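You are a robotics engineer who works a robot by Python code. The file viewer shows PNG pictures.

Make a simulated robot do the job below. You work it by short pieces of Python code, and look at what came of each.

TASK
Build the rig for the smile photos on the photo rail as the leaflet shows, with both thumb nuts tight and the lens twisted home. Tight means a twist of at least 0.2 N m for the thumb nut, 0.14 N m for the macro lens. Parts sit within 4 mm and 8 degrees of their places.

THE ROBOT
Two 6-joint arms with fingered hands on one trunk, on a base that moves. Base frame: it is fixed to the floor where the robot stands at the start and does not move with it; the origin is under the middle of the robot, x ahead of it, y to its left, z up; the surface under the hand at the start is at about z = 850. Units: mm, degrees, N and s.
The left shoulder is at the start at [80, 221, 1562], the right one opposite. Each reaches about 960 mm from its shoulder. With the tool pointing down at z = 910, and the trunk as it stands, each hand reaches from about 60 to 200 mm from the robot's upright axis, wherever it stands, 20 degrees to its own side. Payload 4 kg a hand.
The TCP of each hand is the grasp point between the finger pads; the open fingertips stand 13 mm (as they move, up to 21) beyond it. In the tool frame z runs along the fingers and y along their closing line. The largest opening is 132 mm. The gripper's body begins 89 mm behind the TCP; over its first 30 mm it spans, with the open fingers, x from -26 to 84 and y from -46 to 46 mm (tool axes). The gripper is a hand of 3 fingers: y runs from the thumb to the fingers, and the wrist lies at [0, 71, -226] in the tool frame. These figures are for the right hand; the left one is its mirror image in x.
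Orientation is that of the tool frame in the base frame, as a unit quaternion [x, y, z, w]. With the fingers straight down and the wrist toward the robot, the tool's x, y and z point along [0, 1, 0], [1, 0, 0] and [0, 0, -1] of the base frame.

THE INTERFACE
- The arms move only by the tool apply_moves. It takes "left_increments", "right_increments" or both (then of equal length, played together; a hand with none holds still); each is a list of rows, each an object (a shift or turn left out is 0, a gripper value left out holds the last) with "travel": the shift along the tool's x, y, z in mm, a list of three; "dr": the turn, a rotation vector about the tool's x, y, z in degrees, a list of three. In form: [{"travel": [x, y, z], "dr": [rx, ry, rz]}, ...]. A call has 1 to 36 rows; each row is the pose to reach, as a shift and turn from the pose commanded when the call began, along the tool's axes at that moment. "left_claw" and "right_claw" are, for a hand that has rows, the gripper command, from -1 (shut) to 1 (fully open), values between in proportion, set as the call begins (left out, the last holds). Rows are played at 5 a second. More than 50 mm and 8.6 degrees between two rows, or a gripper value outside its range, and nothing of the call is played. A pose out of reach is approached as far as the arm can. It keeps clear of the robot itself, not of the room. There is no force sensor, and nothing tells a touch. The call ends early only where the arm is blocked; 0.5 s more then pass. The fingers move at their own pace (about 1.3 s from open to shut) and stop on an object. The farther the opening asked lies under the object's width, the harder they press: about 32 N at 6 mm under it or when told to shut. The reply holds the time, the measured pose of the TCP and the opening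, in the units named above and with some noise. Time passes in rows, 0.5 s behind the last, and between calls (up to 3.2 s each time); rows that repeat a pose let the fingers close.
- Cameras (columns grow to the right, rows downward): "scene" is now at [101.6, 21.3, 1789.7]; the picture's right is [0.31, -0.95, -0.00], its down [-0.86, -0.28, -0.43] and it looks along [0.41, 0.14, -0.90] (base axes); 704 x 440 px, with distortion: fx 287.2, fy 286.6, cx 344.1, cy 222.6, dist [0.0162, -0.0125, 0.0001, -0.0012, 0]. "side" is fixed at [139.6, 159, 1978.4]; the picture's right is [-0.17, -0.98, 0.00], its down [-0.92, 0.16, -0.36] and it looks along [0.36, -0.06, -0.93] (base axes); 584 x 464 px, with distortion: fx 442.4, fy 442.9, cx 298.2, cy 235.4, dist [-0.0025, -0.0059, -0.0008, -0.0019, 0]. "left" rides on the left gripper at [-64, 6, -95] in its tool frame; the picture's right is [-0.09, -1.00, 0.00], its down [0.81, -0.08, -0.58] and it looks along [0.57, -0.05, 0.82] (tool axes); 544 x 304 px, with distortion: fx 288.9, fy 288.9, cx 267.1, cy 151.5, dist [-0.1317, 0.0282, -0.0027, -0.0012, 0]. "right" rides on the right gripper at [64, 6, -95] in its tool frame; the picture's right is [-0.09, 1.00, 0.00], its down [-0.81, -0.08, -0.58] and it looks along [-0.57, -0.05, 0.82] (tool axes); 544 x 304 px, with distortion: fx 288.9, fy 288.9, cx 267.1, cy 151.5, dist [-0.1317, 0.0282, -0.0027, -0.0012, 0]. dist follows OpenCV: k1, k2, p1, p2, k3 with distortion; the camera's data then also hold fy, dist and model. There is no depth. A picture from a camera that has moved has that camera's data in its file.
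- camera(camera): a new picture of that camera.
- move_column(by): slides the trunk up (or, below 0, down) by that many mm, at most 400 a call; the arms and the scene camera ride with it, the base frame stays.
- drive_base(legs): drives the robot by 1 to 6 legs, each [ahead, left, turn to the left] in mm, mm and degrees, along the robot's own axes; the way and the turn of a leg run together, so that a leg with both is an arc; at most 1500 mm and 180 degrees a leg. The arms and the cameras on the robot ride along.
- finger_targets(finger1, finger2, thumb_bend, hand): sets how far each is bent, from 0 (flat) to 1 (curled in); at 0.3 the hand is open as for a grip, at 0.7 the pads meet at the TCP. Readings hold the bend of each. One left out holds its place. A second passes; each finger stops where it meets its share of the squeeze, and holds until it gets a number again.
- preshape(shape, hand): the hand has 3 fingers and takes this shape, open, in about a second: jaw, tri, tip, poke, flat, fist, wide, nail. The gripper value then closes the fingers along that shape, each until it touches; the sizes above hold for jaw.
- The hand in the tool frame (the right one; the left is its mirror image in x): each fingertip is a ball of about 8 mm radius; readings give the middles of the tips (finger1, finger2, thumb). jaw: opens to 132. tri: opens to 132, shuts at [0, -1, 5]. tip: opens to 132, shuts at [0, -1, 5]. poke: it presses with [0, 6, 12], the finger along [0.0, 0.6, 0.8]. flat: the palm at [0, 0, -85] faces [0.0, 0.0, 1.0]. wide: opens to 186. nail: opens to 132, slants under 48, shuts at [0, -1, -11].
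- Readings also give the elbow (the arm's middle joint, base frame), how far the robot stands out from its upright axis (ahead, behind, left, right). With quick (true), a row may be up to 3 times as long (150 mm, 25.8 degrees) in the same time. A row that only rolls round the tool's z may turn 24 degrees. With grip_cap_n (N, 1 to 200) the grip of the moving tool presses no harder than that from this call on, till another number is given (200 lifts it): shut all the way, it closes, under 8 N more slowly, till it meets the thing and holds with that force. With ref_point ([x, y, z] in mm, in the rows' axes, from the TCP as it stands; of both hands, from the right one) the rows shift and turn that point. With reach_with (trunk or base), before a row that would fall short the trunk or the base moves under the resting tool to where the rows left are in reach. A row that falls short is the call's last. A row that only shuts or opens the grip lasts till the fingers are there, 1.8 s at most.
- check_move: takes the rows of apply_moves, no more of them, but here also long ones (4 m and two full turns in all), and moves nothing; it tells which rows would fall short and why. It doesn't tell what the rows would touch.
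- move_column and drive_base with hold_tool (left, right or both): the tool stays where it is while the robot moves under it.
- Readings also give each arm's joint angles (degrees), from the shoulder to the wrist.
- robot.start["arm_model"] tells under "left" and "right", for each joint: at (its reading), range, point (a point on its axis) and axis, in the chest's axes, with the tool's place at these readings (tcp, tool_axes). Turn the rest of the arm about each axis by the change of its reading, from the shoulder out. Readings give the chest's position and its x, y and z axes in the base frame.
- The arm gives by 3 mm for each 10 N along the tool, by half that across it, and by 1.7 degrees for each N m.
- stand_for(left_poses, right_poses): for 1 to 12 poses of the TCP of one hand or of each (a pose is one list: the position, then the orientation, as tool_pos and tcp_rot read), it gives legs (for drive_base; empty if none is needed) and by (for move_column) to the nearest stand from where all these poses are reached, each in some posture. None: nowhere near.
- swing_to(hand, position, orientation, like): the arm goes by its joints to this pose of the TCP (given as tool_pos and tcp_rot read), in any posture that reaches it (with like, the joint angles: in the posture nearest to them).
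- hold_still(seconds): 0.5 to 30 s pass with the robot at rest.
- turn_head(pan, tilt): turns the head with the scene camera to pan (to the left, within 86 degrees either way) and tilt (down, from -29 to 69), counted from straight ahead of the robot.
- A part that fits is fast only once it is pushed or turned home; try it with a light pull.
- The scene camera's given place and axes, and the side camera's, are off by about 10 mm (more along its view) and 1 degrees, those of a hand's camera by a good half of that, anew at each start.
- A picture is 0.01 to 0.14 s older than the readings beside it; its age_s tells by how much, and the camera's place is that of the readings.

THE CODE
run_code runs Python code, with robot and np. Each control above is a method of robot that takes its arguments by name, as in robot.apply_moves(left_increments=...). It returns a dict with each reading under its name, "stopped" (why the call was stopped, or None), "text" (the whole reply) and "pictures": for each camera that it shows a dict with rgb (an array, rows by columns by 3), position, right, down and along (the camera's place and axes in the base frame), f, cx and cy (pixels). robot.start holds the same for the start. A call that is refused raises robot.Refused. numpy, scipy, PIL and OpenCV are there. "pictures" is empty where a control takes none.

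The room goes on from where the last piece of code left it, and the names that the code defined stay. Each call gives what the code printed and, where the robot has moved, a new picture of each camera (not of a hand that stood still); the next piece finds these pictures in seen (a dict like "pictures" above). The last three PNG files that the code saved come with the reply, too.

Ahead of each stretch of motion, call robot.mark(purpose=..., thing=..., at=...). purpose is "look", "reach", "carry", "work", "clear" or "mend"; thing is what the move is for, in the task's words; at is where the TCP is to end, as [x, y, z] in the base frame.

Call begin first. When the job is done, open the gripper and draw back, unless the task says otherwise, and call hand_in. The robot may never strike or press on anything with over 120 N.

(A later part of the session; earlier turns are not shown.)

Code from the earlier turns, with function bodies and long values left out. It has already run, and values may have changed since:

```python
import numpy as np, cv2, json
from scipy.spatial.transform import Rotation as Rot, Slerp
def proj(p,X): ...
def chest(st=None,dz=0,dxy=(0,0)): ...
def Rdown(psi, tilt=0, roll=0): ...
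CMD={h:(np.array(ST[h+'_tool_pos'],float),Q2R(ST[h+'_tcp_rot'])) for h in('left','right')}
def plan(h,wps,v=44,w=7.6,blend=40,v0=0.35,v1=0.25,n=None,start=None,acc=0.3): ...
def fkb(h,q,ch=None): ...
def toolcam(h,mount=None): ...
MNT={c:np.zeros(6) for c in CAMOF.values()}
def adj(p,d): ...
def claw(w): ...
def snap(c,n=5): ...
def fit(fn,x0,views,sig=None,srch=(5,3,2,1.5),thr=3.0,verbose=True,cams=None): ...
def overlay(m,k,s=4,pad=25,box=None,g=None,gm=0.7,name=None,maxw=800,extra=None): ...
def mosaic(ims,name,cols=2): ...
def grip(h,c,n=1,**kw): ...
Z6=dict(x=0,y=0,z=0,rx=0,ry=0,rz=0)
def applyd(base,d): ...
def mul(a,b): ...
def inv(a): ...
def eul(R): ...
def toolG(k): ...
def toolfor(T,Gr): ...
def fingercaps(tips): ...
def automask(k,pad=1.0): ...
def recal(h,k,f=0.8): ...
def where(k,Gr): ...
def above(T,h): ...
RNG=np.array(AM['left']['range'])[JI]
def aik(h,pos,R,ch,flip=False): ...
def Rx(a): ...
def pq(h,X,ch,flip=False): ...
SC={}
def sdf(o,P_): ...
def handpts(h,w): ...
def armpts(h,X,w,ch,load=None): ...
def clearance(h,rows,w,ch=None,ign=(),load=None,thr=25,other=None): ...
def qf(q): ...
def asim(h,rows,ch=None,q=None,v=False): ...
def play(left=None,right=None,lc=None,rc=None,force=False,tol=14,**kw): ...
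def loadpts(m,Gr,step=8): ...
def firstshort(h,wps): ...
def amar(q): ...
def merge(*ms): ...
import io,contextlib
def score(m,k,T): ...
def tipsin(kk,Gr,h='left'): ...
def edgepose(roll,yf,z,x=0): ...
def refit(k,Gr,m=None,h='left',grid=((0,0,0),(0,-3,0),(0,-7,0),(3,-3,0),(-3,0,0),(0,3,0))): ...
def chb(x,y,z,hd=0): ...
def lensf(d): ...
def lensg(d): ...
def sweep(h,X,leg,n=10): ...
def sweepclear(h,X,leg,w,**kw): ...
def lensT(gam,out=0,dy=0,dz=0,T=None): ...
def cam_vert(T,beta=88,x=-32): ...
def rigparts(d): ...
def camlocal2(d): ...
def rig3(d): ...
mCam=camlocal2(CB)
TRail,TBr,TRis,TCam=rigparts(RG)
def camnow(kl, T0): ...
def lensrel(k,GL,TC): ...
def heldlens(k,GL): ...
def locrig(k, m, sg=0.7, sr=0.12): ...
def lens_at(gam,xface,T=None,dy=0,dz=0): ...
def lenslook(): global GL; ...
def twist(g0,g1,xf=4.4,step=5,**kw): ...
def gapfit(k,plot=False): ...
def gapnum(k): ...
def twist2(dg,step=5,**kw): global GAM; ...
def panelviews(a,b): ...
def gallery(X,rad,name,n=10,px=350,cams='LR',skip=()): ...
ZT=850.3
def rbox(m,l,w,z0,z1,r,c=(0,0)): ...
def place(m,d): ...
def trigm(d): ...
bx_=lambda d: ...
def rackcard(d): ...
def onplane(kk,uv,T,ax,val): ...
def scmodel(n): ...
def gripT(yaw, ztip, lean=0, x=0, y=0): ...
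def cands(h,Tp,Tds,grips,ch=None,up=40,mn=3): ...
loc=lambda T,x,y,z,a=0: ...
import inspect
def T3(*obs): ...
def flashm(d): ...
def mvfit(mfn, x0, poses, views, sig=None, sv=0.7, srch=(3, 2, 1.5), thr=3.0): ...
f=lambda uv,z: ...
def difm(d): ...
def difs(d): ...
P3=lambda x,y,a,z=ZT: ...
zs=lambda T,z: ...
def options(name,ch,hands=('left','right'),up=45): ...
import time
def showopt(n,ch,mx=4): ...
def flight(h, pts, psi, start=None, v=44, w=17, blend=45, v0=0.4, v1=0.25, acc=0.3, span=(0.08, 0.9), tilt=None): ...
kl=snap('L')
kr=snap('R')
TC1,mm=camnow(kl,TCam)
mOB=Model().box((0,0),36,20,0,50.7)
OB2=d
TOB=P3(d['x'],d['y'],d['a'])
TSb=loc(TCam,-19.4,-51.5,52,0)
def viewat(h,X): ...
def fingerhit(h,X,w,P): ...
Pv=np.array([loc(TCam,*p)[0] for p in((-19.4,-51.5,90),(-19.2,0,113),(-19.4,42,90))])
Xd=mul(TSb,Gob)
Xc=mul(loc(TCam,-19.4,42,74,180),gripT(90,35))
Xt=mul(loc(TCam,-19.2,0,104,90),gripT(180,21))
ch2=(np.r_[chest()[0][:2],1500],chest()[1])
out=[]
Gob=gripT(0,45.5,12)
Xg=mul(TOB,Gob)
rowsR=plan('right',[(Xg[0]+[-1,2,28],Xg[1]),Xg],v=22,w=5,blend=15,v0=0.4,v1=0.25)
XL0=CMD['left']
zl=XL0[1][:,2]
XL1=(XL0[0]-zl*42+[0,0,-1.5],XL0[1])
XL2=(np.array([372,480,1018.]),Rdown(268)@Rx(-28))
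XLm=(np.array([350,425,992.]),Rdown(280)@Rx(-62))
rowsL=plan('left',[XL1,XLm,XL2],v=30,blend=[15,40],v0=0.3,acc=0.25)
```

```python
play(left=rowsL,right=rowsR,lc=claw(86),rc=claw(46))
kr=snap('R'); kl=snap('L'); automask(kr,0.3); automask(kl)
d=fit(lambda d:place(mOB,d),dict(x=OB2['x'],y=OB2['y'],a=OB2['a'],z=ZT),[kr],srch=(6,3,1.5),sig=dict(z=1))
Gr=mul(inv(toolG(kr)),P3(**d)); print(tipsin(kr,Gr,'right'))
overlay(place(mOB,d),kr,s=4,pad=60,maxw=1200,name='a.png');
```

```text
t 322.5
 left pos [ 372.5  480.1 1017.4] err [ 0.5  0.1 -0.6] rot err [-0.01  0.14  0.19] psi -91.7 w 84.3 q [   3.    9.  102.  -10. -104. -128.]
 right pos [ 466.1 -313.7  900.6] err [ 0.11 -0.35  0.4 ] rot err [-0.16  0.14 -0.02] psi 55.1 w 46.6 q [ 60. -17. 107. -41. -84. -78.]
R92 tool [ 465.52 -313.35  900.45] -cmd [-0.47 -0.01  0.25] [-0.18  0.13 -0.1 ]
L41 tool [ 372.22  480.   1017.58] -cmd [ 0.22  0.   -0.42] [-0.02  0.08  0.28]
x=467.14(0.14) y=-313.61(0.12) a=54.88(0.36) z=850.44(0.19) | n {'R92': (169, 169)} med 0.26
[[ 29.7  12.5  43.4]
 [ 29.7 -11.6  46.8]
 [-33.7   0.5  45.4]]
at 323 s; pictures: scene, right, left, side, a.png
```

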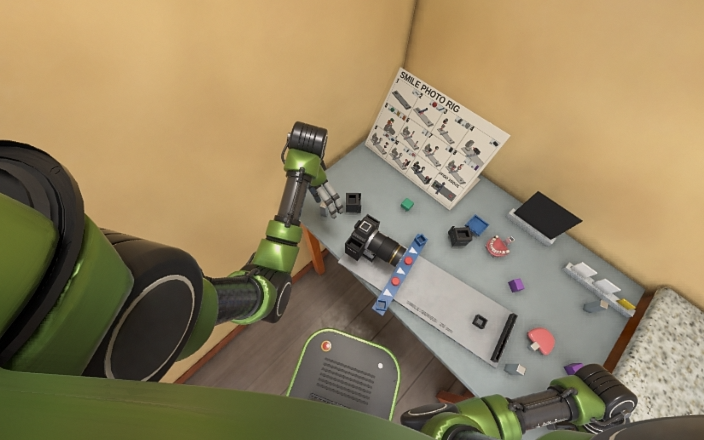

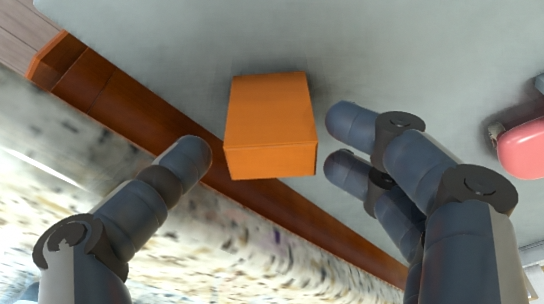

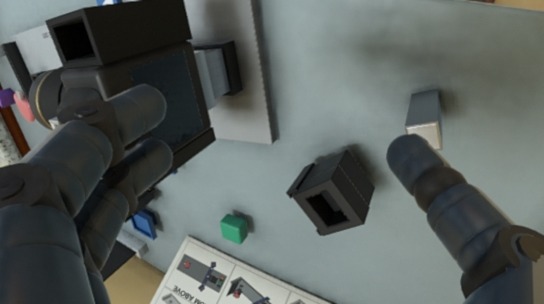

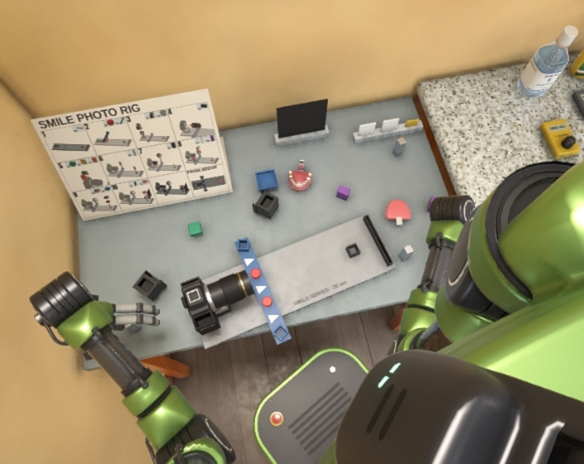

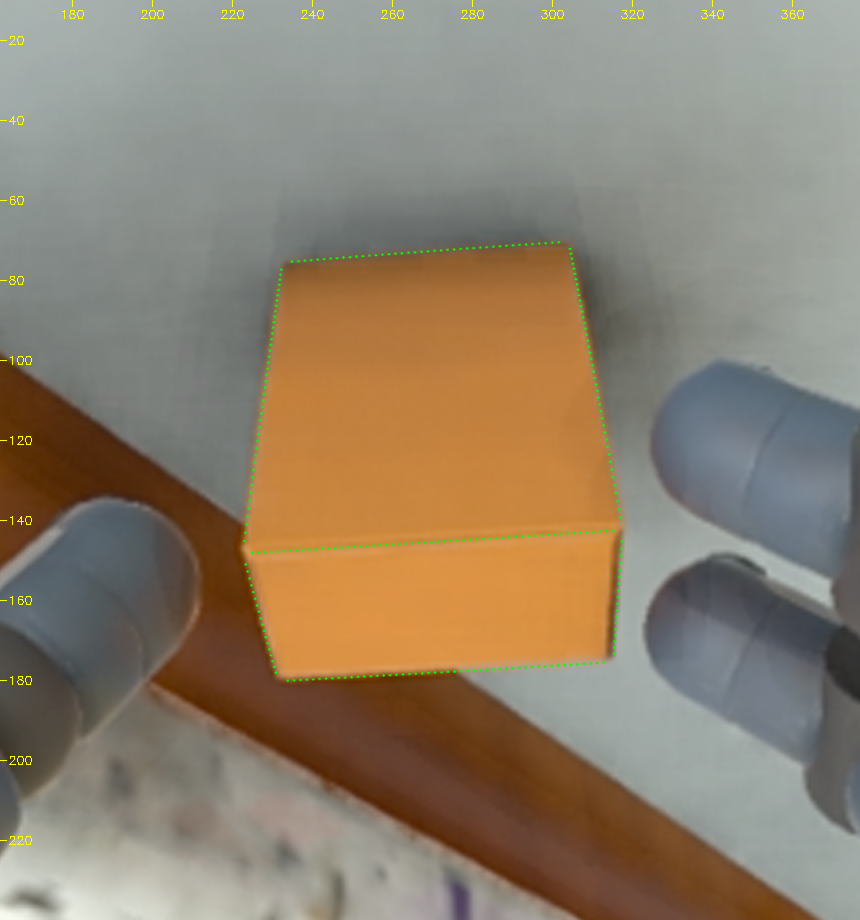

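```python
TOB=P3(**d)
Xn=(CMD['right'][0]+TOB[1]@[1.8,-0.4,-0.3],CMD['right'][1])
play(right=[Xn]); grip('right',-1,grip_cap_n=16)
kr=snap('R')
Gr0=mul(inv(toolG(kr)),TOB); GrB=refit(kr,Gr0,mOB,'right',grid=((0,0,0),(3,0,0),(-3,0,0),(0,3,0),(0,-3,0)))
Tn=where(kr,GrB); print(tipsin(kr,GrB,'right'))
overlay(mOB.moved(*Tn),kr+'h',s=4,pad=60,maxw=1200,name='a.png');
```

```text
t 323.1
 right pos [ 466.8 -312.5  901.4] err [-0.55 -0.39  1.5 ] rot err [-0.16  0.14 -0.02] psi 55.1 w 46.6 q [ 60. -17. 107. -41. -84. -78.]
t 324.3
 right pos [ 466.9 -312.5  901.1] err [-0.45 -0.39  1.2 ] rot err [-0.16  0.14 -0.02] psi 55.1 w 33.1 q [ 60. -17. 107. -41. -84. -78.]
  tips [[11.9, 23.9, 5.2], [-11.8, 23.9, 4.9], [0.2, -23.9, 2.8]] [0.61, 0.61, 0.6]
R93 tool [ 467.19 -312.63  901.38] -cmd [-0.15 -0.52  1.48] [-0.11  0.11 -0.02]
score 0.89
x=-0.00(0.18) y=0.02(0.19) z=0.02(0.25) rx=0.02(0.27) ry=-0.01(0.23) rz=0.06(0.50) | n {'R93h': (132, 132)} med 0.15
  part [ 467.34 -314.24  851.78] [54.88  1.44 -1.22]
[[ 24.   10.8  42.8]
 [ 24.  -12.4  47.6]
 [-23.8  -0.4  46.3]]
at 324 s; pictures: scene, right, side, a.png
```

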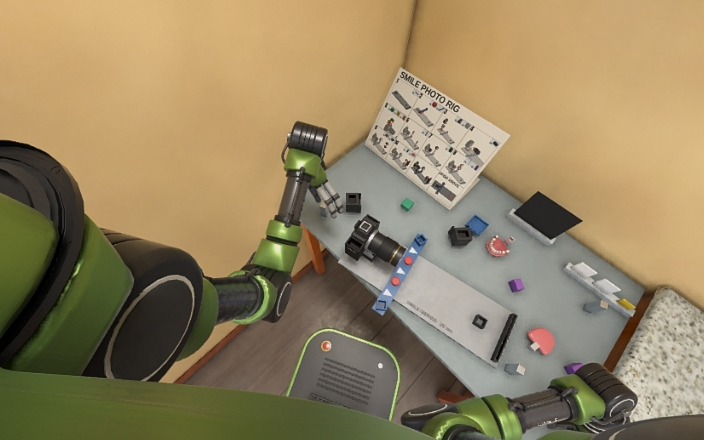

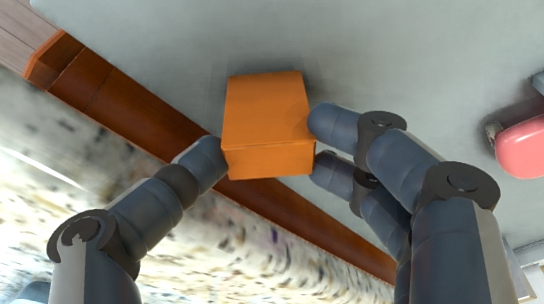

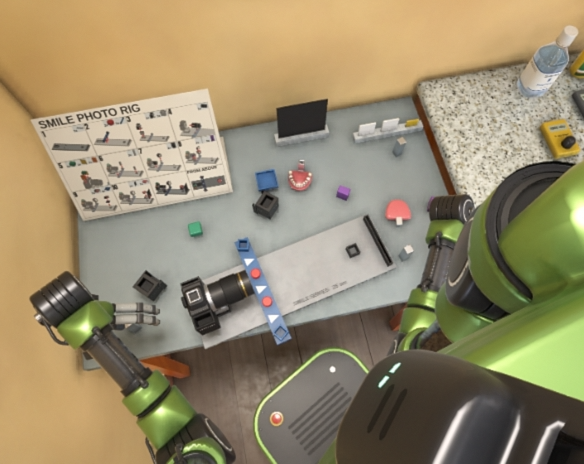

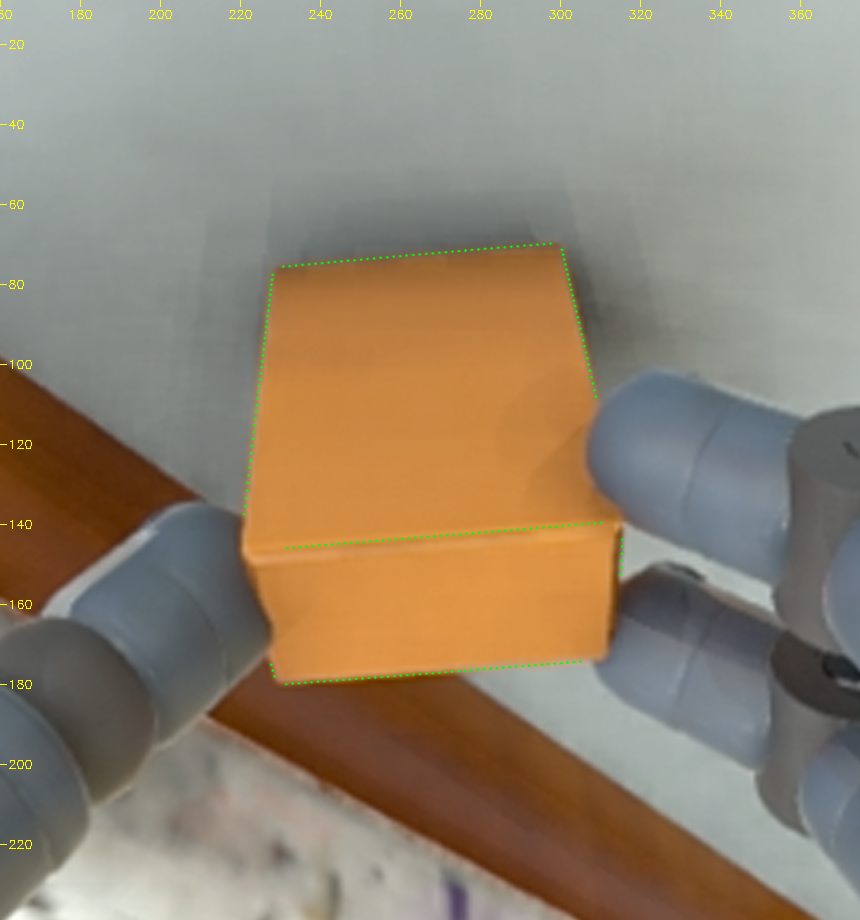

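```python
def jcarry(h,A,B,ch=None,lift=0,bump=(0,0,0),n=16,j6=None,qa=None,qb=None,wprof=lambda t:t):
    # waypoints from A to B with the wrist joints run evenly; j6 is kept toward the given value midway
    ch=ch or chest(); qa=aik(h,*A,ch) if qa is None else qa; qb=aik(h,*B,ch) if qb is None else qb; out=[]
    for t in np.linspace(0,1,n+1)[1:]:
        s=np.sin(np.pi*t)*(t<1); P_=A[0]+(B[0]-A[0])*t+(np.array([0,0,lift])+bump)*s; q=qa+(qb-qa)*t; q[3:]=qa[3:]+(qb[3:]-qa[3:])*wprof(t)
        if j6 is not None: q[4]+=(j6-q[4])*s
        for it in range(10):
            p0=fkb(h,qf(q),ch)[0]; J=np.array([(fkb(h,qf(q+0.01*np.eye(6)[j]),ch)[0]-p0)/0.01 for j in range(3)]).T
            q[:3]+=np.clip(np.linalg.solve(J.T@J+0.05*np.eye(3),J.T@(P_-p0)),-10,10)
        out.append(fkb(h,qf(q),ch))
    out[-1]=B; return out
tiltof=lambda rows:[int(np.degrees(np.arccos(np.clip(-r[1][2,2],-1,1)))) for r in rows]
TCam=TC1 if False else TCam
A1=(CMD['right'][0]+[0,6,62],CMD['right'][1]); B=toolfor(above(TSb,35.3+18),GrB); B1=above(B,12)
print(B[0])
wp=jcarry('right',A1,B1,lift=15,bump=(50,0,0),j6=-103,n=10)
rows=plan('right',[A1]+wp+[B],blend=25,w=8.0,v0=0.3,acc=0.25)
asim('right',rows); print(tiltof(rows)); clearance('right',rows,34,load=loadpts(mOB,GrB),ign=('obat',),other=([CMD['left']],60),thr=40)
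print(firstshort('right',rows[:36]))
```

```text
[ 354.07  338.   1072.84]
  right 26 rows, min margin -13 at 7, max dq 16, end [-35.  10. 109.  31. -91. 153.]
[12, 12, 14, 19, 24, 29, 34, 38, 41, 43, 44, 44, 43, 40, 38, 34, 30, 26, 20, 15, 10, 4, 3, 7, 10, 10]
  right clear: table 12 (load@0), hump 14 (load@21), nose 14 (tip@0), shoulder 15 (load@25), slab 15 (tip@0), lens 18 (load@17), cam 18 (load@25), shoe 20 (load@22), counter 21 (tip@0), postC 23 (load@5), eye 27 (load@25), ring 33 (load@21), ARM 50 (palm/fore@25)
(4, "the arm would meet the robot's body")
at 324 s; pictures: scene, side
```

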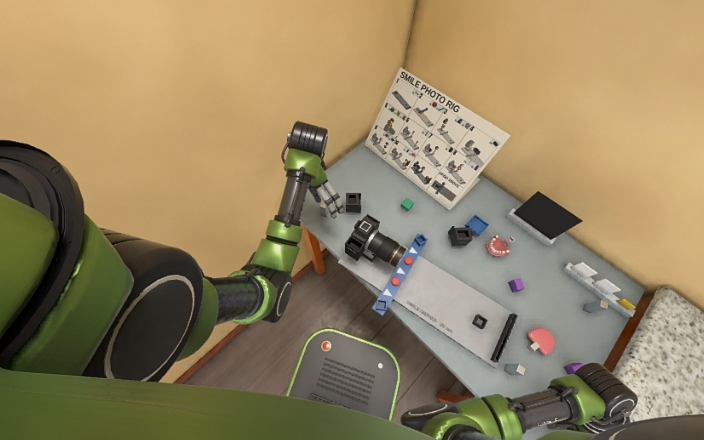

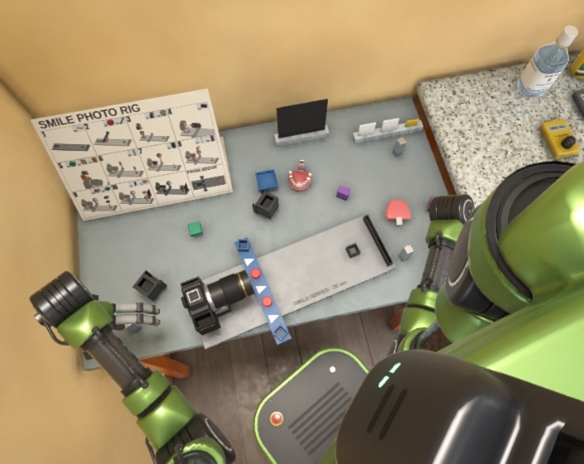

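```python
def tryarc(h,pre,A,B,post,w,load=None,ign=(),other=None,opts=(),v=44,**kw):
    out=[]
    for o in opts:
        rows=plan(h,list(pre)+[A]+jcarry(h,A,B,n=10,**o)+list(post),blend=25,w=8.0,v=v,v0=0.3,acc=0.25,**kw)
        print(o,'tilt',max(tiltof(rows))); asim(h,rows); clearance(h,rows,w,load=load,ign=ign,other=other,thr=30); out.append(rows)
    return out
cand=tryarc('right',[],A1,B1,[B],34,loadpts(mOB,GrB),('obat',),([CMD['left']],60),[dict(lift=20,bump=(b,c,0),j6=-106) for b,c in((130,0),(170,0),(170,-40),(210,0))])
```

```text
{'lift': 20, 'bump': (130, 0, 0), 'j6': -106} tilt 46
  right 26 rows, min margin -4 at 7, max dq 14, end [-35.  10. 109.  31. -91. 153.]
  right clear: shoe 9 (load@22), hump 11 (load@22), table 12 (load@0), nose 14 (tip@0), shoulder 15 (load@25), slab 15 (tip@0), cam 18 (load@25), lens 20 (load@19), counter 21 (tip@0), eye 27 (load@25), ring 29 (load@21), ARM 50 (palm/fore@25)
{'lift': 20, 'bump': (170, 0, 0), 'j6': -106} tilt 47
  right 26 rows, min margin -1 at 6, max dq 13, end [-35.  10. 109.  31. -91. 153.]
  right clear: shoe 5 (load@22), hump 11 (load@22), table 12 (load@0), nose 14 (tip@0), shoulder 15 (load@25), slab 15 (tip@0), cam 18 (load@25), counter 21 (tip@0), lens 22 (load@20), eye 27 (load@25), ring 29 (load@21), ARM 50 (palm/fore@25)
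{'lift': 20, 'bump': (170, -40, 0), 'j6': -106} tilt 47
  right 26 rows, min margin 0 at 6, max dq 13, end [-35.  10. 109.  31. -91. 153.]
  right clear: shoe 11 (load@22), hump 11 (load@22), table 12 (load@0), nose 14 (tip@0), shoulder 15 (load@25), slab 15 (tip@0), cam 18 (load@25), counter 21 (tip@0), lens 22 (load@20), eye 27 (load@25), ARM 50 (palm/fore@25)
{'lift': 20, 'bump': (210, 0, 0), 'j6': -106} tilt 47
  right 26 rows, min margin 2 at 4, max dq 12, end [-35.  10. 109.  31. -91. 153.]
  right clear: shoe 8 (load@22), hump 10 (load@22), table 12 (load@0), nose 14 (tip@0), shoulder 15 (load@25), slab 15 (tip@0), cam 18 (load@25), counter 21 (tip@0), lens 24 (load@21), eye 27 (load@25), ring 30 (load@22), ARM 50 (palm/fore@25)
at 324 s; pictures: none, as the robot has not moved
```

```python
from scipy.optimize import least_squares
from scipy.sparse import lil_matrix
from scipy.interpolate import CubicSpline
def softmar(q):
    body=q[1]+np.interp(q[0],[0,8,15,28,48,60,70],[60,26,24,22,22,30,45])
    return np.r_[q-RNG[:,0],RNG[:,1]-q,q[2]-15,body]
def optpath(h,A,B,w,load=None,ign=(),ch=None,N=11,clr=28,mar=7,wt=0.012,other=None,qa=None,qb=None,init=None,lift=40):
    ch=ch or chest(); qa=aik(h,*A,ch) if qa is None else qa; qb=aik(h,*B,ch) if qb is None else qb
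    P_,r_,nm=handpts(h,w); keep=[i for i in range(len(P_)) if (nm[i]=='palm' and i%9==0) or (nm[i]!='palm' and i%3==0)]; P_,r_=P_[keep],r_[keep]
    if load is not None: L_=load[::max(1,len(load)//40)]; P_=np.r_[P_,L_]; r_=np.r_[r_,np.zeros(len(L_))]
    obs=[o for n,o in SC.items() if n not in ign]
    if other is not None:
        Po,ro,_=armpts('left' if h=='right' else 'right',other[0],other[1],ch); Po,ro=Po[::3],ro[::3]
    def clear(Xs):
        W_=np.concatenate([P_@X[1].T+X[0] for X in Xs]); rr=np.tile(r_,len(Xs)); d=np.min([sdf(o,W_) for o in obs],0)-rr
        if other is not None: d=np.minimum(d,(np.linalg.norm(W_[:,None]-Po[None],axis=2)-ro[None]).min(1)-rr-10)
        return d.reshape(len(Xs),-1).min(1)
    XA,XB=fkb(h,qf(qa),ch),fkb(h,qf(qb),ch); ca,cb=clear([XA,XB]); t=np.linspace(0,1,N+2)[1:-1]
    need=np.minimum(clr,np.minimum(ca+np.arange(1,N+1)*9,cb+np.arange(N,0,-1)*9)); mneed=np.minimum(mar,np.minimum(amar(qa)+np.arange(1,N+1)*2,amar(qb)+np.arange(N,0,-1)*2))
    def res(x):
        Q=np.r_[[qa],x.reshape(N,6),[qb]]; Xs=[XA]+[fkb(h,qf(q),ch) for q in Q[1:-1]]+[XB]; c=clear(Xs[1:-1]); r=[]
        Rv=np.degrees(Rot.from_matrix(np.array([a[1].T@b[1] for a,b in zip(Xs[:-1],Xs[1:])])).as_rotvec())
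        for i in range(N+1):
            r+=[(Xs[i+1][0]-Xs[i][0])/44,Rv[i]/8,(Q[i+1]-Q[i])/25]
            if i<N: r+=[np.maximum(0,mneed[i]-softmar(Q[i+1]))*0.8,[max(0,need[i]-c[i])*0.35],wt*57*Xs[i+1][1][:2,2]]
        return np.concatenate(r)
    if init is None:
        Q0=[]
        for tt in t:
            q=qa+(qb-qa)*tt; q[2]+=lift/8*np.sin(np.pi*tt); q[1]+=4*np.sin(np.pi*tt); Q0.append(q)
    else: Q0=init
    x0=np.ravel(Q0); S_=lil_matrix((len(res(x0)),len(x0))); k=0
    for i in range(N+1):
        S_[k:k+12,max(0,i-1)*6:min(N,i+1)*6]=1; k+=12
        if i<N: S_[k:k+17,i*6:i*6+6]=1; k+=17
    s=least_squares(res,x0,jac_sparsity=S_,diff_step=None,x_scale=5,max_nfev=45); Q=np.r_[[qa],s.x.reshape(N,6),[qb]]
    cs=CubicSpline(np.arange(N+2),Q,bc_type='natural'); out=[]
    for u in np.linspace(0,N+1,2*N+3)[1:]:
        X=fkb(h,qf(cs(u)),ch); f_=u/(N+1); out.append((X[0]+(A[0]-XA[0])*(1-f_)+(B[0]-XB[0])*f_,X[1]))
    out[-1]=B; return out
def smooth(h,wps,start=None,v=44,w=8.0,blend=22,**kw):
    # corners are blended on a resampled path
    return plan(h,wps,start=start,v=v,w=w,blend=blend,**{**dict(v0=0.3,acc=0.25),**kw})
t0=time.time()
A1=(CMD['right'][0]+[0,4,30],CMD['right'][1]); B1=above(B,8)
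wp=optpath('right',A1,B1,34,loadpts(mOB,GrB),('obat',),other=(CMD['left'],60))
rows=smooth('right',[A1]+wp+[B]); print(time.time()-t0)
asim('right',rows); print(tiltof(rows)); clearance('right',rows,34,load=loadpts(mOB,GrB),ign=('obat',),other=([CMD['left']],60),thr=40)
print([r[0].round().astype(int).tolist() for r in rows])
print(firstshort('right',rows[:36]))
```

```text
6.112306594848633
  right 26 rows, min margin 7 at 13, max dq 12, end [-35.  10. 109.  31. -91. 153.]
[12, 13, 17, 23, 28, 33, 37, 40, 43, 45, 46, 46, 45, 43, 40, 36, 32, 27, 21, 16, 10, 5, 4, 7, 10, 10]
  right clear: shoe 5 (load@23), hump 7 (load@22), table 12 (load@0), nose 14 (tip@0), shoulder 15 (load@25), slab 16 (tip@0), cam 18 (load@25), counter 21 (tip@0), ujaw 24 (load@4), eye 26 (load@24), ring 26 (load@22), lens 27 (load@22), P2 33 (load@4), ARM 50 (palm/fore@25)
[[467, -310, 913], [477, -303, 931], [502, -288, 937], [533, -268, 947], [561, -247, 962], [586, -223, 977], [605, -195, 988], [620, -165, 999], [632, -134, 1012], [641, -104, 1025], [646, -72, 1036], [648, -39, 1044], [646, -5, 1051], [639, 29, 1056], [627, 65, 1060], [611, 101, 1061], [591, 137, 1062], [566, 172, 1062], [538, 204, 1063], [508, 235, 1066], [477, 263, 1073], [443, 289, 1079], [407, 312, 1081], [378, 326, 1081], [359, 336, 1080], [354, 338, 1073]]
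(None, '')
at 324 s; pictures: scene, side
```

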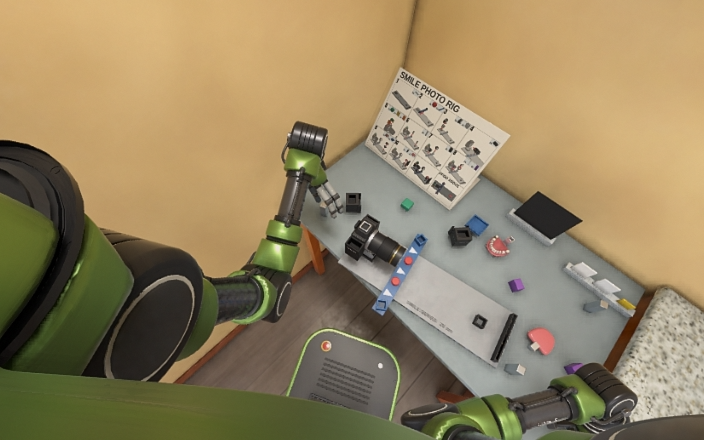

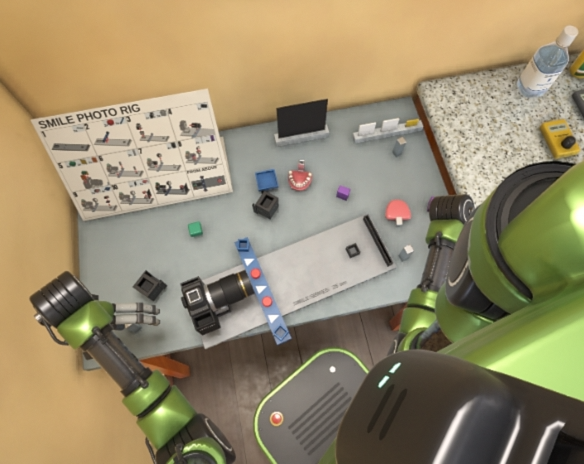

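```python
src=inspect.getsource(optpath)
src=src.replace("c=clear(Xs[1:-1]); r=[]","c=clear(Xs[1:-1]); cm=clear([((a[0]*(1-f_)+b[0]*f_),a[1]*(1-f_)+b[1]*f_) for a,b in zip(Xs[:-1],Xs[1:]) for f_ in(0.33,0.67)]).reshape(-1,2); r=[]")
src=src.replace("(Q[i+1]-Q[i])/25]","(Q[i+1]-Q[i])/25,np.maximum(0,nmid[i]-cm[i])*0.3]").replace("S_[k:k+12,max(0,i-1)*6:min(N,i+1)*6]=1; k+=12","S_[k:k+14,max(0,i-1)*6:min(N,i+1)*6]=1; k+=14")
src=src.replace("    def res(x):","    ne=np.r_[min(ca,clr),need,min(cb,clr)]; nmid=np.c_[ne[:-1]*0.67+ne[1:]*0.33,ne[:-1]*0.33+ne[1:]*0.67]\n    def res(x):").replace("max_nfev=45","max_nfev=30").replace("*9,cb","*14,cb").replace("-1)*9)","-1)*14)")
OPTSRC=src; exec(src)
t0=time.time()
B1=above(B,22)
wp=optpath('right',A1,B1,34,loadpts(mOB,GrB),('obat',),other=(CMD['left'],60),clr=32)
rows=smooth('right',[A1]+wp+[B]); print(time.time()-t0)
asim('right',rows); print(tiltof(rows)); clearance('right',rows,34,load=loadpts(mOB,GrB),ign=('obat',),other=([CMD['left']],60),thr=40)
print([r[0].round().astype(int).tolist() for r in rows])
print(firstshort('right',rows[:36]))
```

```text
9.143443584442139
  right 25 rows, min margin 7 at 7, max dq 14, end [-35.  10. 109.  31. -91. 153.]
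[12, 12, 16, 20, 24, 27, 31, 33, 36, 37, 37, 37, 35, 33, 29, 26, 22, 17, 13, 9, 6, 6, 9, 10, 10]
  right clear: table 11 (load@0), nose 14 (tip@0), shoulder 15 (load@24), slab 16 (tip@0), cam 18 (load@24), counter 21 (tip@0), hump 23 (load@24), eye 27 (load@24), shoe 29 (load@24), ujaw 33 (load@7), lens 33 (load@18), ring 33 (load@24), bgslot 39 (load@8), ARM 50 (palm/fore@23)
[[467, -310, 912], [474, -304, 933], [492, -289, 944], [515, -269, 959], [536, -245, 972], [555, -216, 980], [568, -183, 980], [578, -149, 978], [583, -115, 976], [583, -81, 978], [579, -46, 982], [575, -9, 988], [568, 28, 996], [557, 66, 1006], [543, 103, 1018], [526, 139, 1033], [507, 173, 1049], [485, 205, 1065], [461, 234, 1083], [434, 259, 1103], [404, 284, 1120], [376, 311, 1117], [360, 331, 1102], [354, 338, 1083], [354, 338, 1073]]
(None, '')
at 324 s; pictures: scene, side
```

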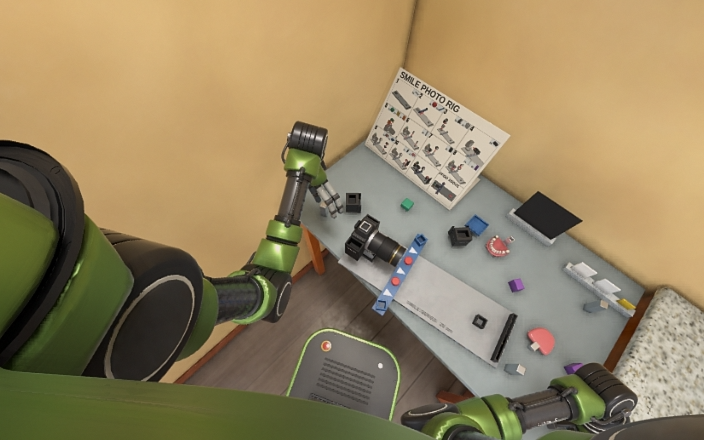

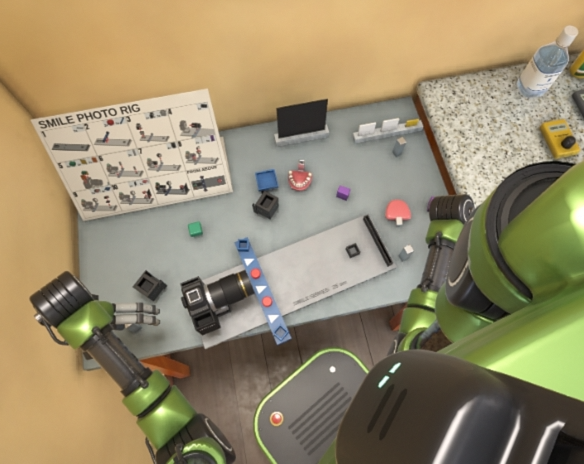

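```python
robot.mark(purpose='carry',thing='orange battery',at=toolfor(TSb,GrB)[0].round().tolist())
play(right=rows)
kr=snap('R'); kl=snap('L')
GrB=refit(kr,GrB,mOB,'right',grid=((0,0,0),(0,3,0),(0,-3,0)))
Tn=where(kr,GrB); print(tipsin(kr,GrB,'right'), mul(inv(TCam),Tn)[0])
automask(kl)
mosaic([overlay(mCam.moved(*TCam),kr,s=4,maxw=1100,extra=mOB.moved(*Tn)),overlay(mCam.moved(*TCam),kl,s=5,box=(0,0,140,130),extra=mOB.moved(*Tn))],'a.png')
```

```text
t 330.5
 right pos [ 353.4  339.  1071.9] err [-0.67  1.   -0.94] rot err [-0.1  -0.15 -0.06] psi -76.2 w 32.1 q [-35.   9. 110.  30. -91. 153.]
R94 tool [ 353.48  339.12 1071.77] -cmd [-0.59  1.12 -1.06] [-0.06 -0.24 -0.  ]
L42 tool [ 372.27  480.01 1017.81] -cmd [ 0.27  0.01 -0.19] [-0.15  0.11  0.23]
score 0.89
x=0.01(0.19) y=0.00(0.18) z=0.01(0.27) rx=0.00(0.32) ry=0.02(0.22) rz=0.04(0.51) | n {'R94h': (131, 131)} med 0.15
  part [ 353.84  338.92 1021.59] [-77.    -0.47   0.58]
[[ 23.3  11.7  43.1]
 [ 23.7 -12.5  47.3]
 [-23.7  -0.5  47.1]] [-20.37 -51.52 103.68]
at 330 s; pictures: scene, right, side, a.png
```

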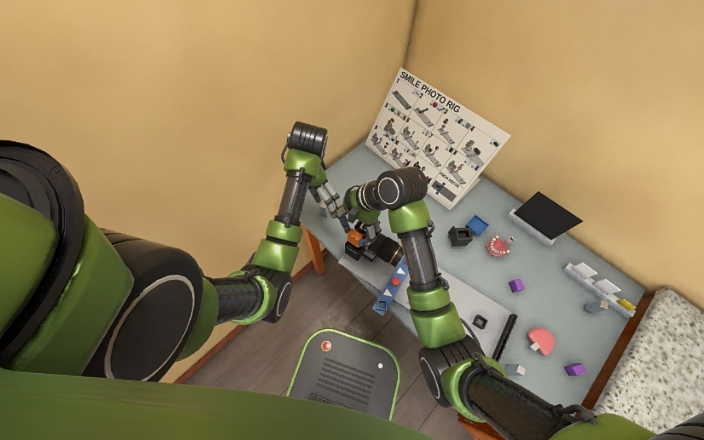

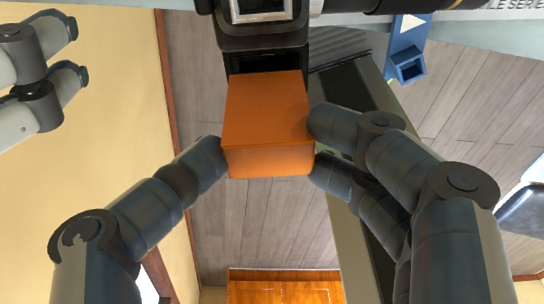

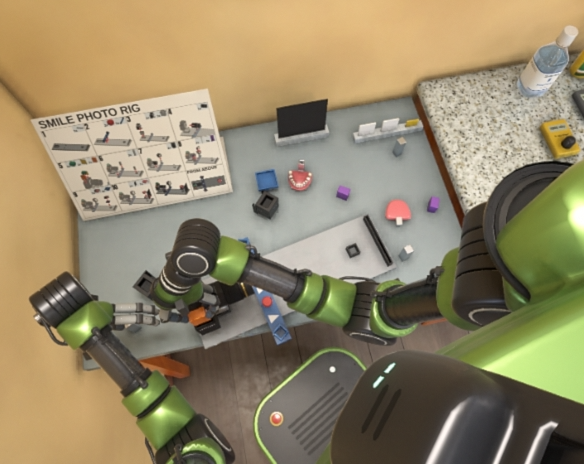

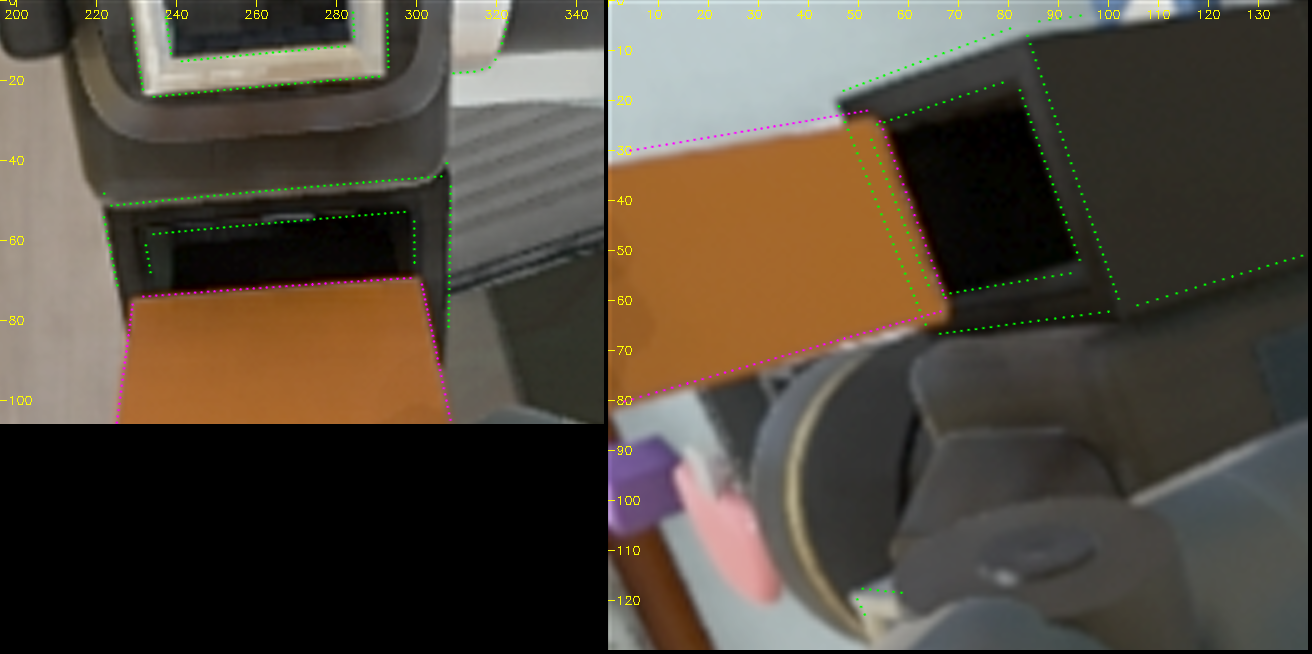

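```python
def relfit(mA,TA,mB,TB,views,sa=(1,1,0.7,1,1,1),sb=(1.2,1.2,0.5,0.2,0.2,0.5),sv=(1.0,0.3),srch=(4,2.5,1.5,1.2),fresh=True):
    # held part A against fixed part B; every view but the first may be off by itself
    x0={};sg={}
    for i,n in enumerate(Z6): x0['a'+n]=0.; sg['a'+n]=sa[i]; x0['b'+n]=0.; sg['b'+n]=sb[i]
    for k in views[1:]:
        for i,n in enumerate(Z6): x0[k+'_'+n]=0.; sg[k+'_'+n]=sv[i//3]
    if fresh:
        for k in views: automask(k,0.3)
    Q=(TA[0].copy(),np.eye(3))
    def poses(d,k):
        A=applyd(TA,{n:d['a'+n] for n in Z6}); B=applyd(TB,{n:d['b'+n] for n in Z6})
        if k!=views[0]: D=mul(applyd(Q,{n:d[k+'_'+n] for n in Z6}),inv(Q)); A,B=mul(D,A),mul(D,B)
        return A,B
    def fn(d,k): A,B=poses(d,k); return merge(mA.moved(*A),mB.moved(*B))
    with contextlib.redirect_stdout(io.StringIO()) as f_: d=fit(fn,x0,list(views),sig=sg,srch=srch)
    print(' '.join(t for t in f_.getvalue().split(' ') if '_' not in t).strip())
    A,B=poses(d,views[0]); return A,B,(lambda k:fn(d,k))
def relto(A,S): r=mul(inv(S),A); print('  part in place frame',r[0].round(2),eul(r[1])); return r
def steer(h,A,S,dz):
    # tool pose that takes the part, now seen at A, to dz above its place S
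    D=mul(above(S,dz),inv(A)); return mul(D,CMD[h])
A,Bc,mk=relfit(mOB,Tn,mCam,TCam,[kr,kl],sb=(1.2,1.2,0.5,0.3,0.3,0.5))
S_=loc(Bc,-19.4,-51.5,52); relto(A,S_)
mosaic([overlay(mk(kr),kr,s=5,maxw=1000),overlay(mk(kl),kl,s=5,box=(0,0,140,130))],'a.png')
```

```text
ax=-0.04(0.16) bx=0.06(0.29) ay=0.04(0.15) by=-0.06(0.33) az=-0.20(0.20) bz=0.02(0.27) arx=0.04(0.29) brx=-0.02(0.18) ary=-0.23(0.20) bry=0.05(0.14) arz=-0.35(0.40) brz=-0.20(0.16) | n {'R94': (291, 294), 'L42': (252, 261)} med 0.25
  part in place frame [-0.89 -0.26 51.42] [-0.86 -0.75  1.01]
at 330 s; pictures: a.png
```

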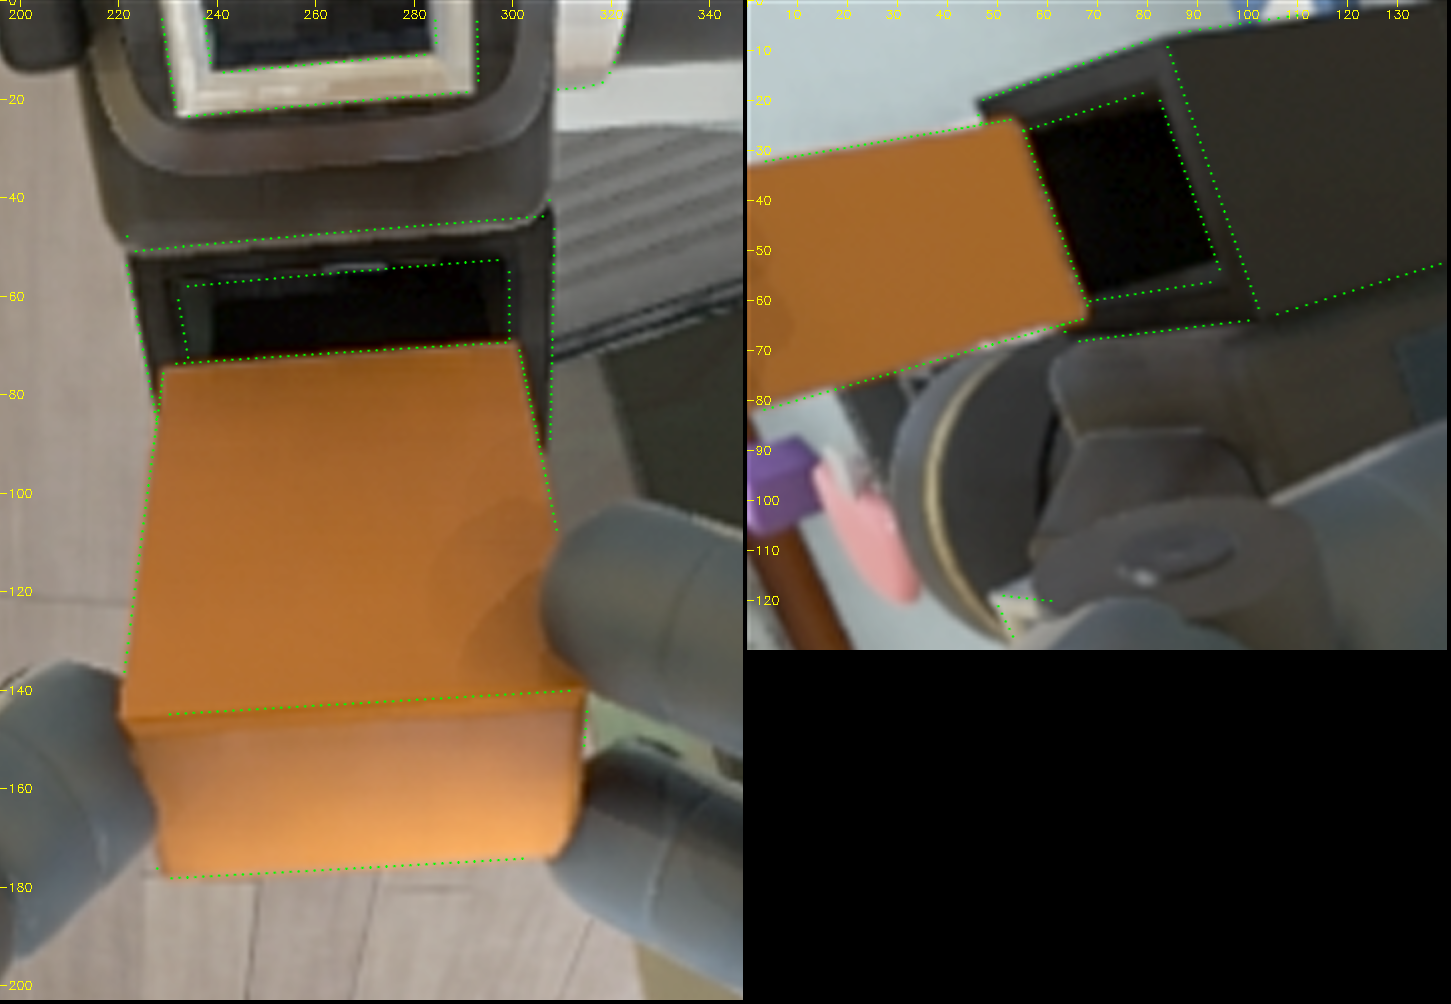

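```python
GrB=mul(inv(toolG(kr)),A); TSb=S_
X=steer('right',A,S_,35.3+2.5)
play(right=plan('right',[X],v=8,w=2,v0=0.6,v1=0.5))
kr=snap('R'); kl=snap('L')
A,Bc,mk=relfit(mOB,mul(toolG(kr),GrB),mCam,Bc,[kr,kl],sa=(.4,.4,.4,.5,.5,.5),sb=(1.2,1.2,0.5,0.2,0.2,0.3))
S_=loc(Bc,-19.4,-51.5,52); relto(A,S_)
mosaic([overlay(mk(kr),kr,s=5,maxw=1000),overlay(mk(kl),kl,s=5,box=(0,0,140,130))],'a.png')
```

```text
t 331.4
 right pos [ 355.5  337.8 1059.4] err [0.14 0.84 0.21] rot err [-0.2  -0.2  -0.17] psi -75.4 w 31.7 q [-34.   9. 108.  32. -89. 152.]
R95 tool [ 355.33  338.12 1059.57] -cmd [-0.03  1.16  0.38] [-0.21 -0.17 -0.14]
L43 tool [ 372.27  480.01 1017.81] -cmd [ 0.27  0.01 -0.19] [-0.15  0.11  0.23]
ax=-0.16(0.15) bx=0.76(0.25) ay=-0.05(0.14) by=0.46(0.26) az=-0.29(0.17) bz=0.61(0.23) arx=-0.18(0.24) brx=-0.13(0.14) ary=-0.06(0.18) bry=0.13(0.12) arz=0.11(0.32) brz=0.03(0.12) | n {'R95': (320, 325), 'L43': (257, 259)} med 0.26
  part in place frame [ 0.43 -0.86 38.22] [-0.06 -0.23  0.06]
at 331 s; pictures: scene, right, side, a.png
```

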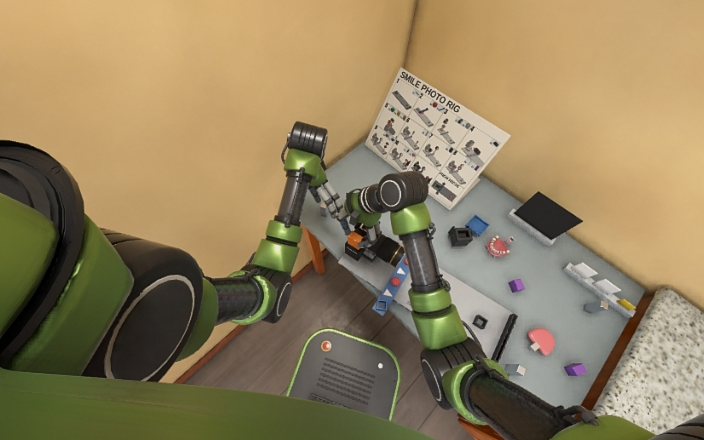

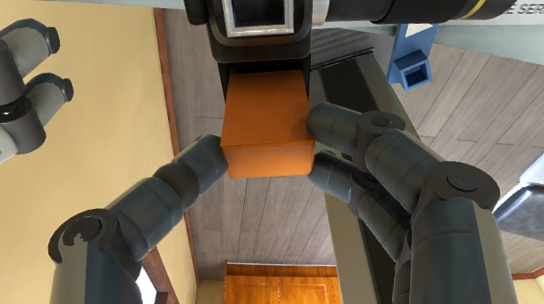

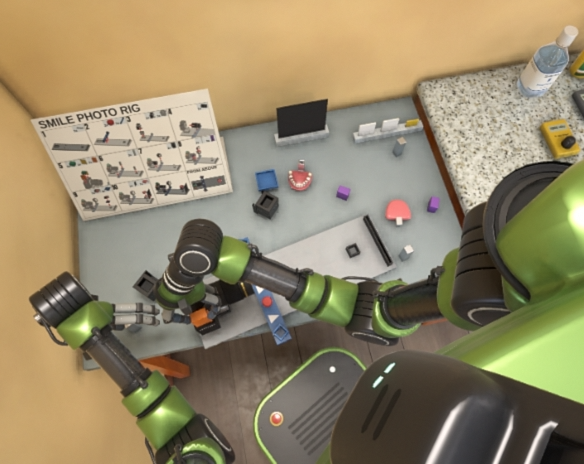

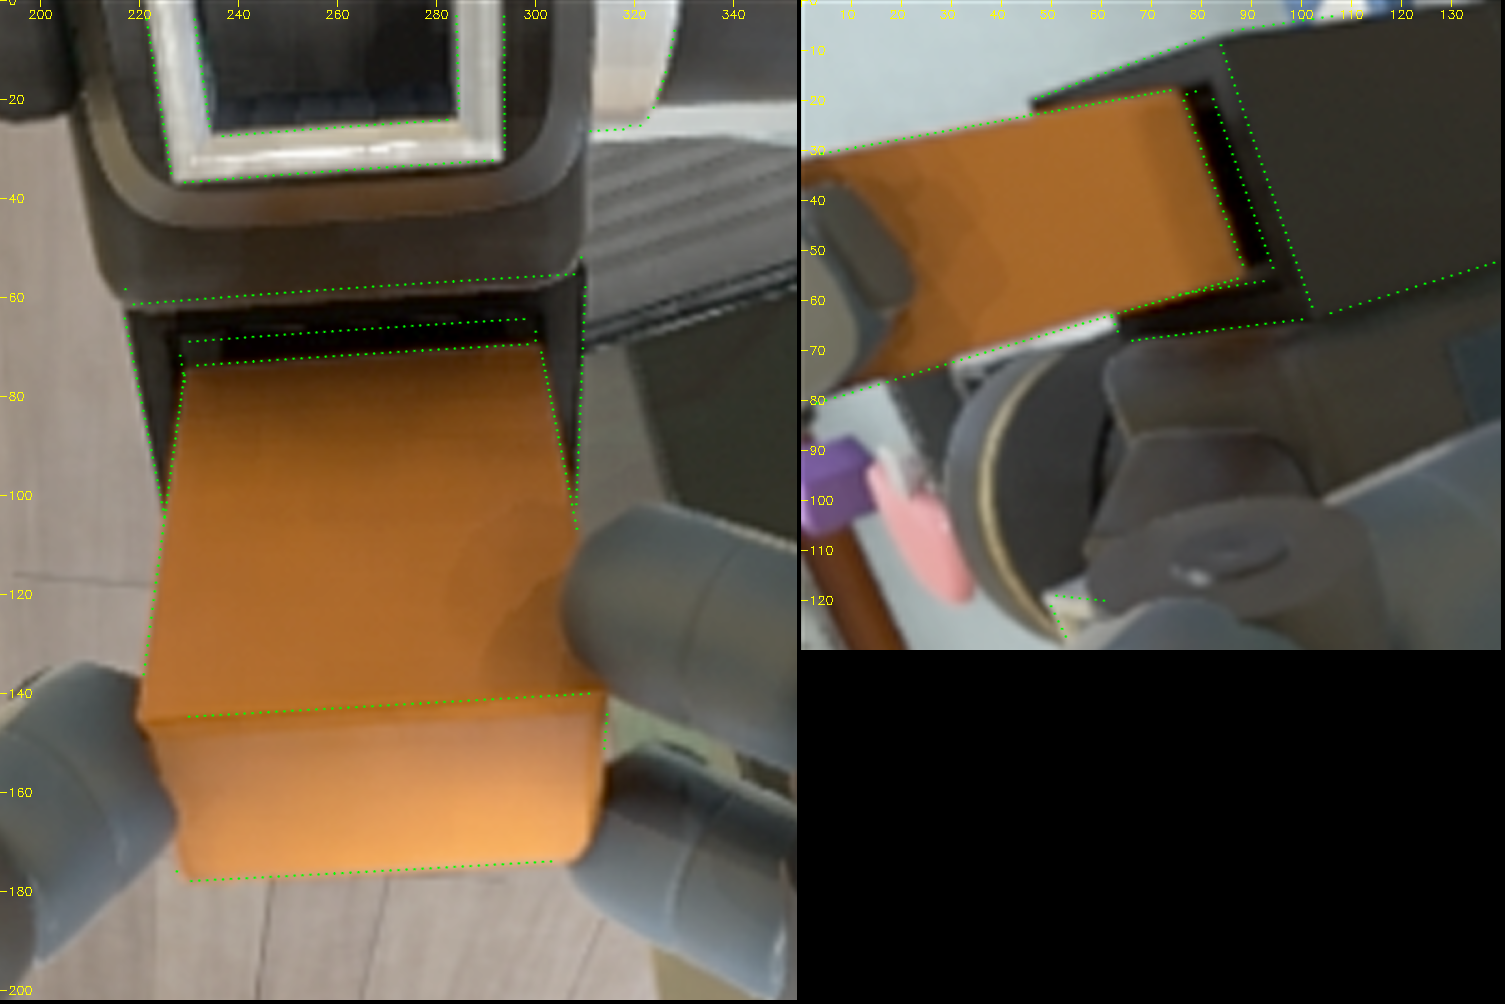

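```python
GrB=mul(inv(toolG(kr)),A); TSb=S_
Xa=steer('right',A,S_,37.3); Xb=steer('right',A,S_,29); Xend=steer('right',A,S_,3.0)
play(right=[Xa]+plan('right',[Xb],start=Xa,v=4,v0=0.7,v1=0.7))
kr=snap('R'); kl=snap('L')
A,Bc,mk=relfit(mOB,mul(toolG(kr),GrB),mCam,Bc,[kr,kl],sa=(.6,.6,1,.7,.7,.7),sb=(1.2,1.2,0.5,0.5,0.5,0.3))
S_=loc(Bc,-19.4,-51.5,52); relto(A,S_)
mosaic([overlay(mk(kr),kr,s=4,maxw=800),overlay(mk(kl),kl,s=5,box=(0,0,140,130))],'a.png')
```

```text
t 332.6
 right pos [ 356.4  338.6 1050.2] err [0.45 1.14 0.24] rot err [-0.15  0.31 -0.26] psi -75.4 w 31.7 q [-34.   8. 106.  33. -88. 150.]
R96 tool [ 356.12  338.79 1050.55] -cmd [0.17 1.33 0.59] [-0.21  0.16 -0.24]
L44 tool [ 372.26  480.01 1017.71] -cmd [ 0.26  0.01 -0.29] [-0.15  0.11  0.23]
ax=-0.14(0.24) bx=-0.65(0.31) ay=-0.17(0.17) by=-0.41(0.31) az=0.08(0.20) bz=-0.09(0.23) arx=-0.28(0.28) brx=-0.16(0.16) ary=0.19(0.26) bry=0.10(0.15) arz=0.01(0.44) brz=-0.04(0.13) | n {'R96': (305, 320), 'L44': (243, 251)} med 0.27
  part in place frame [-0.19  0.14 29.31] [-0.05 -0.02 -0.44]
at 333 s; pictures: scene, right, side, a.png
```

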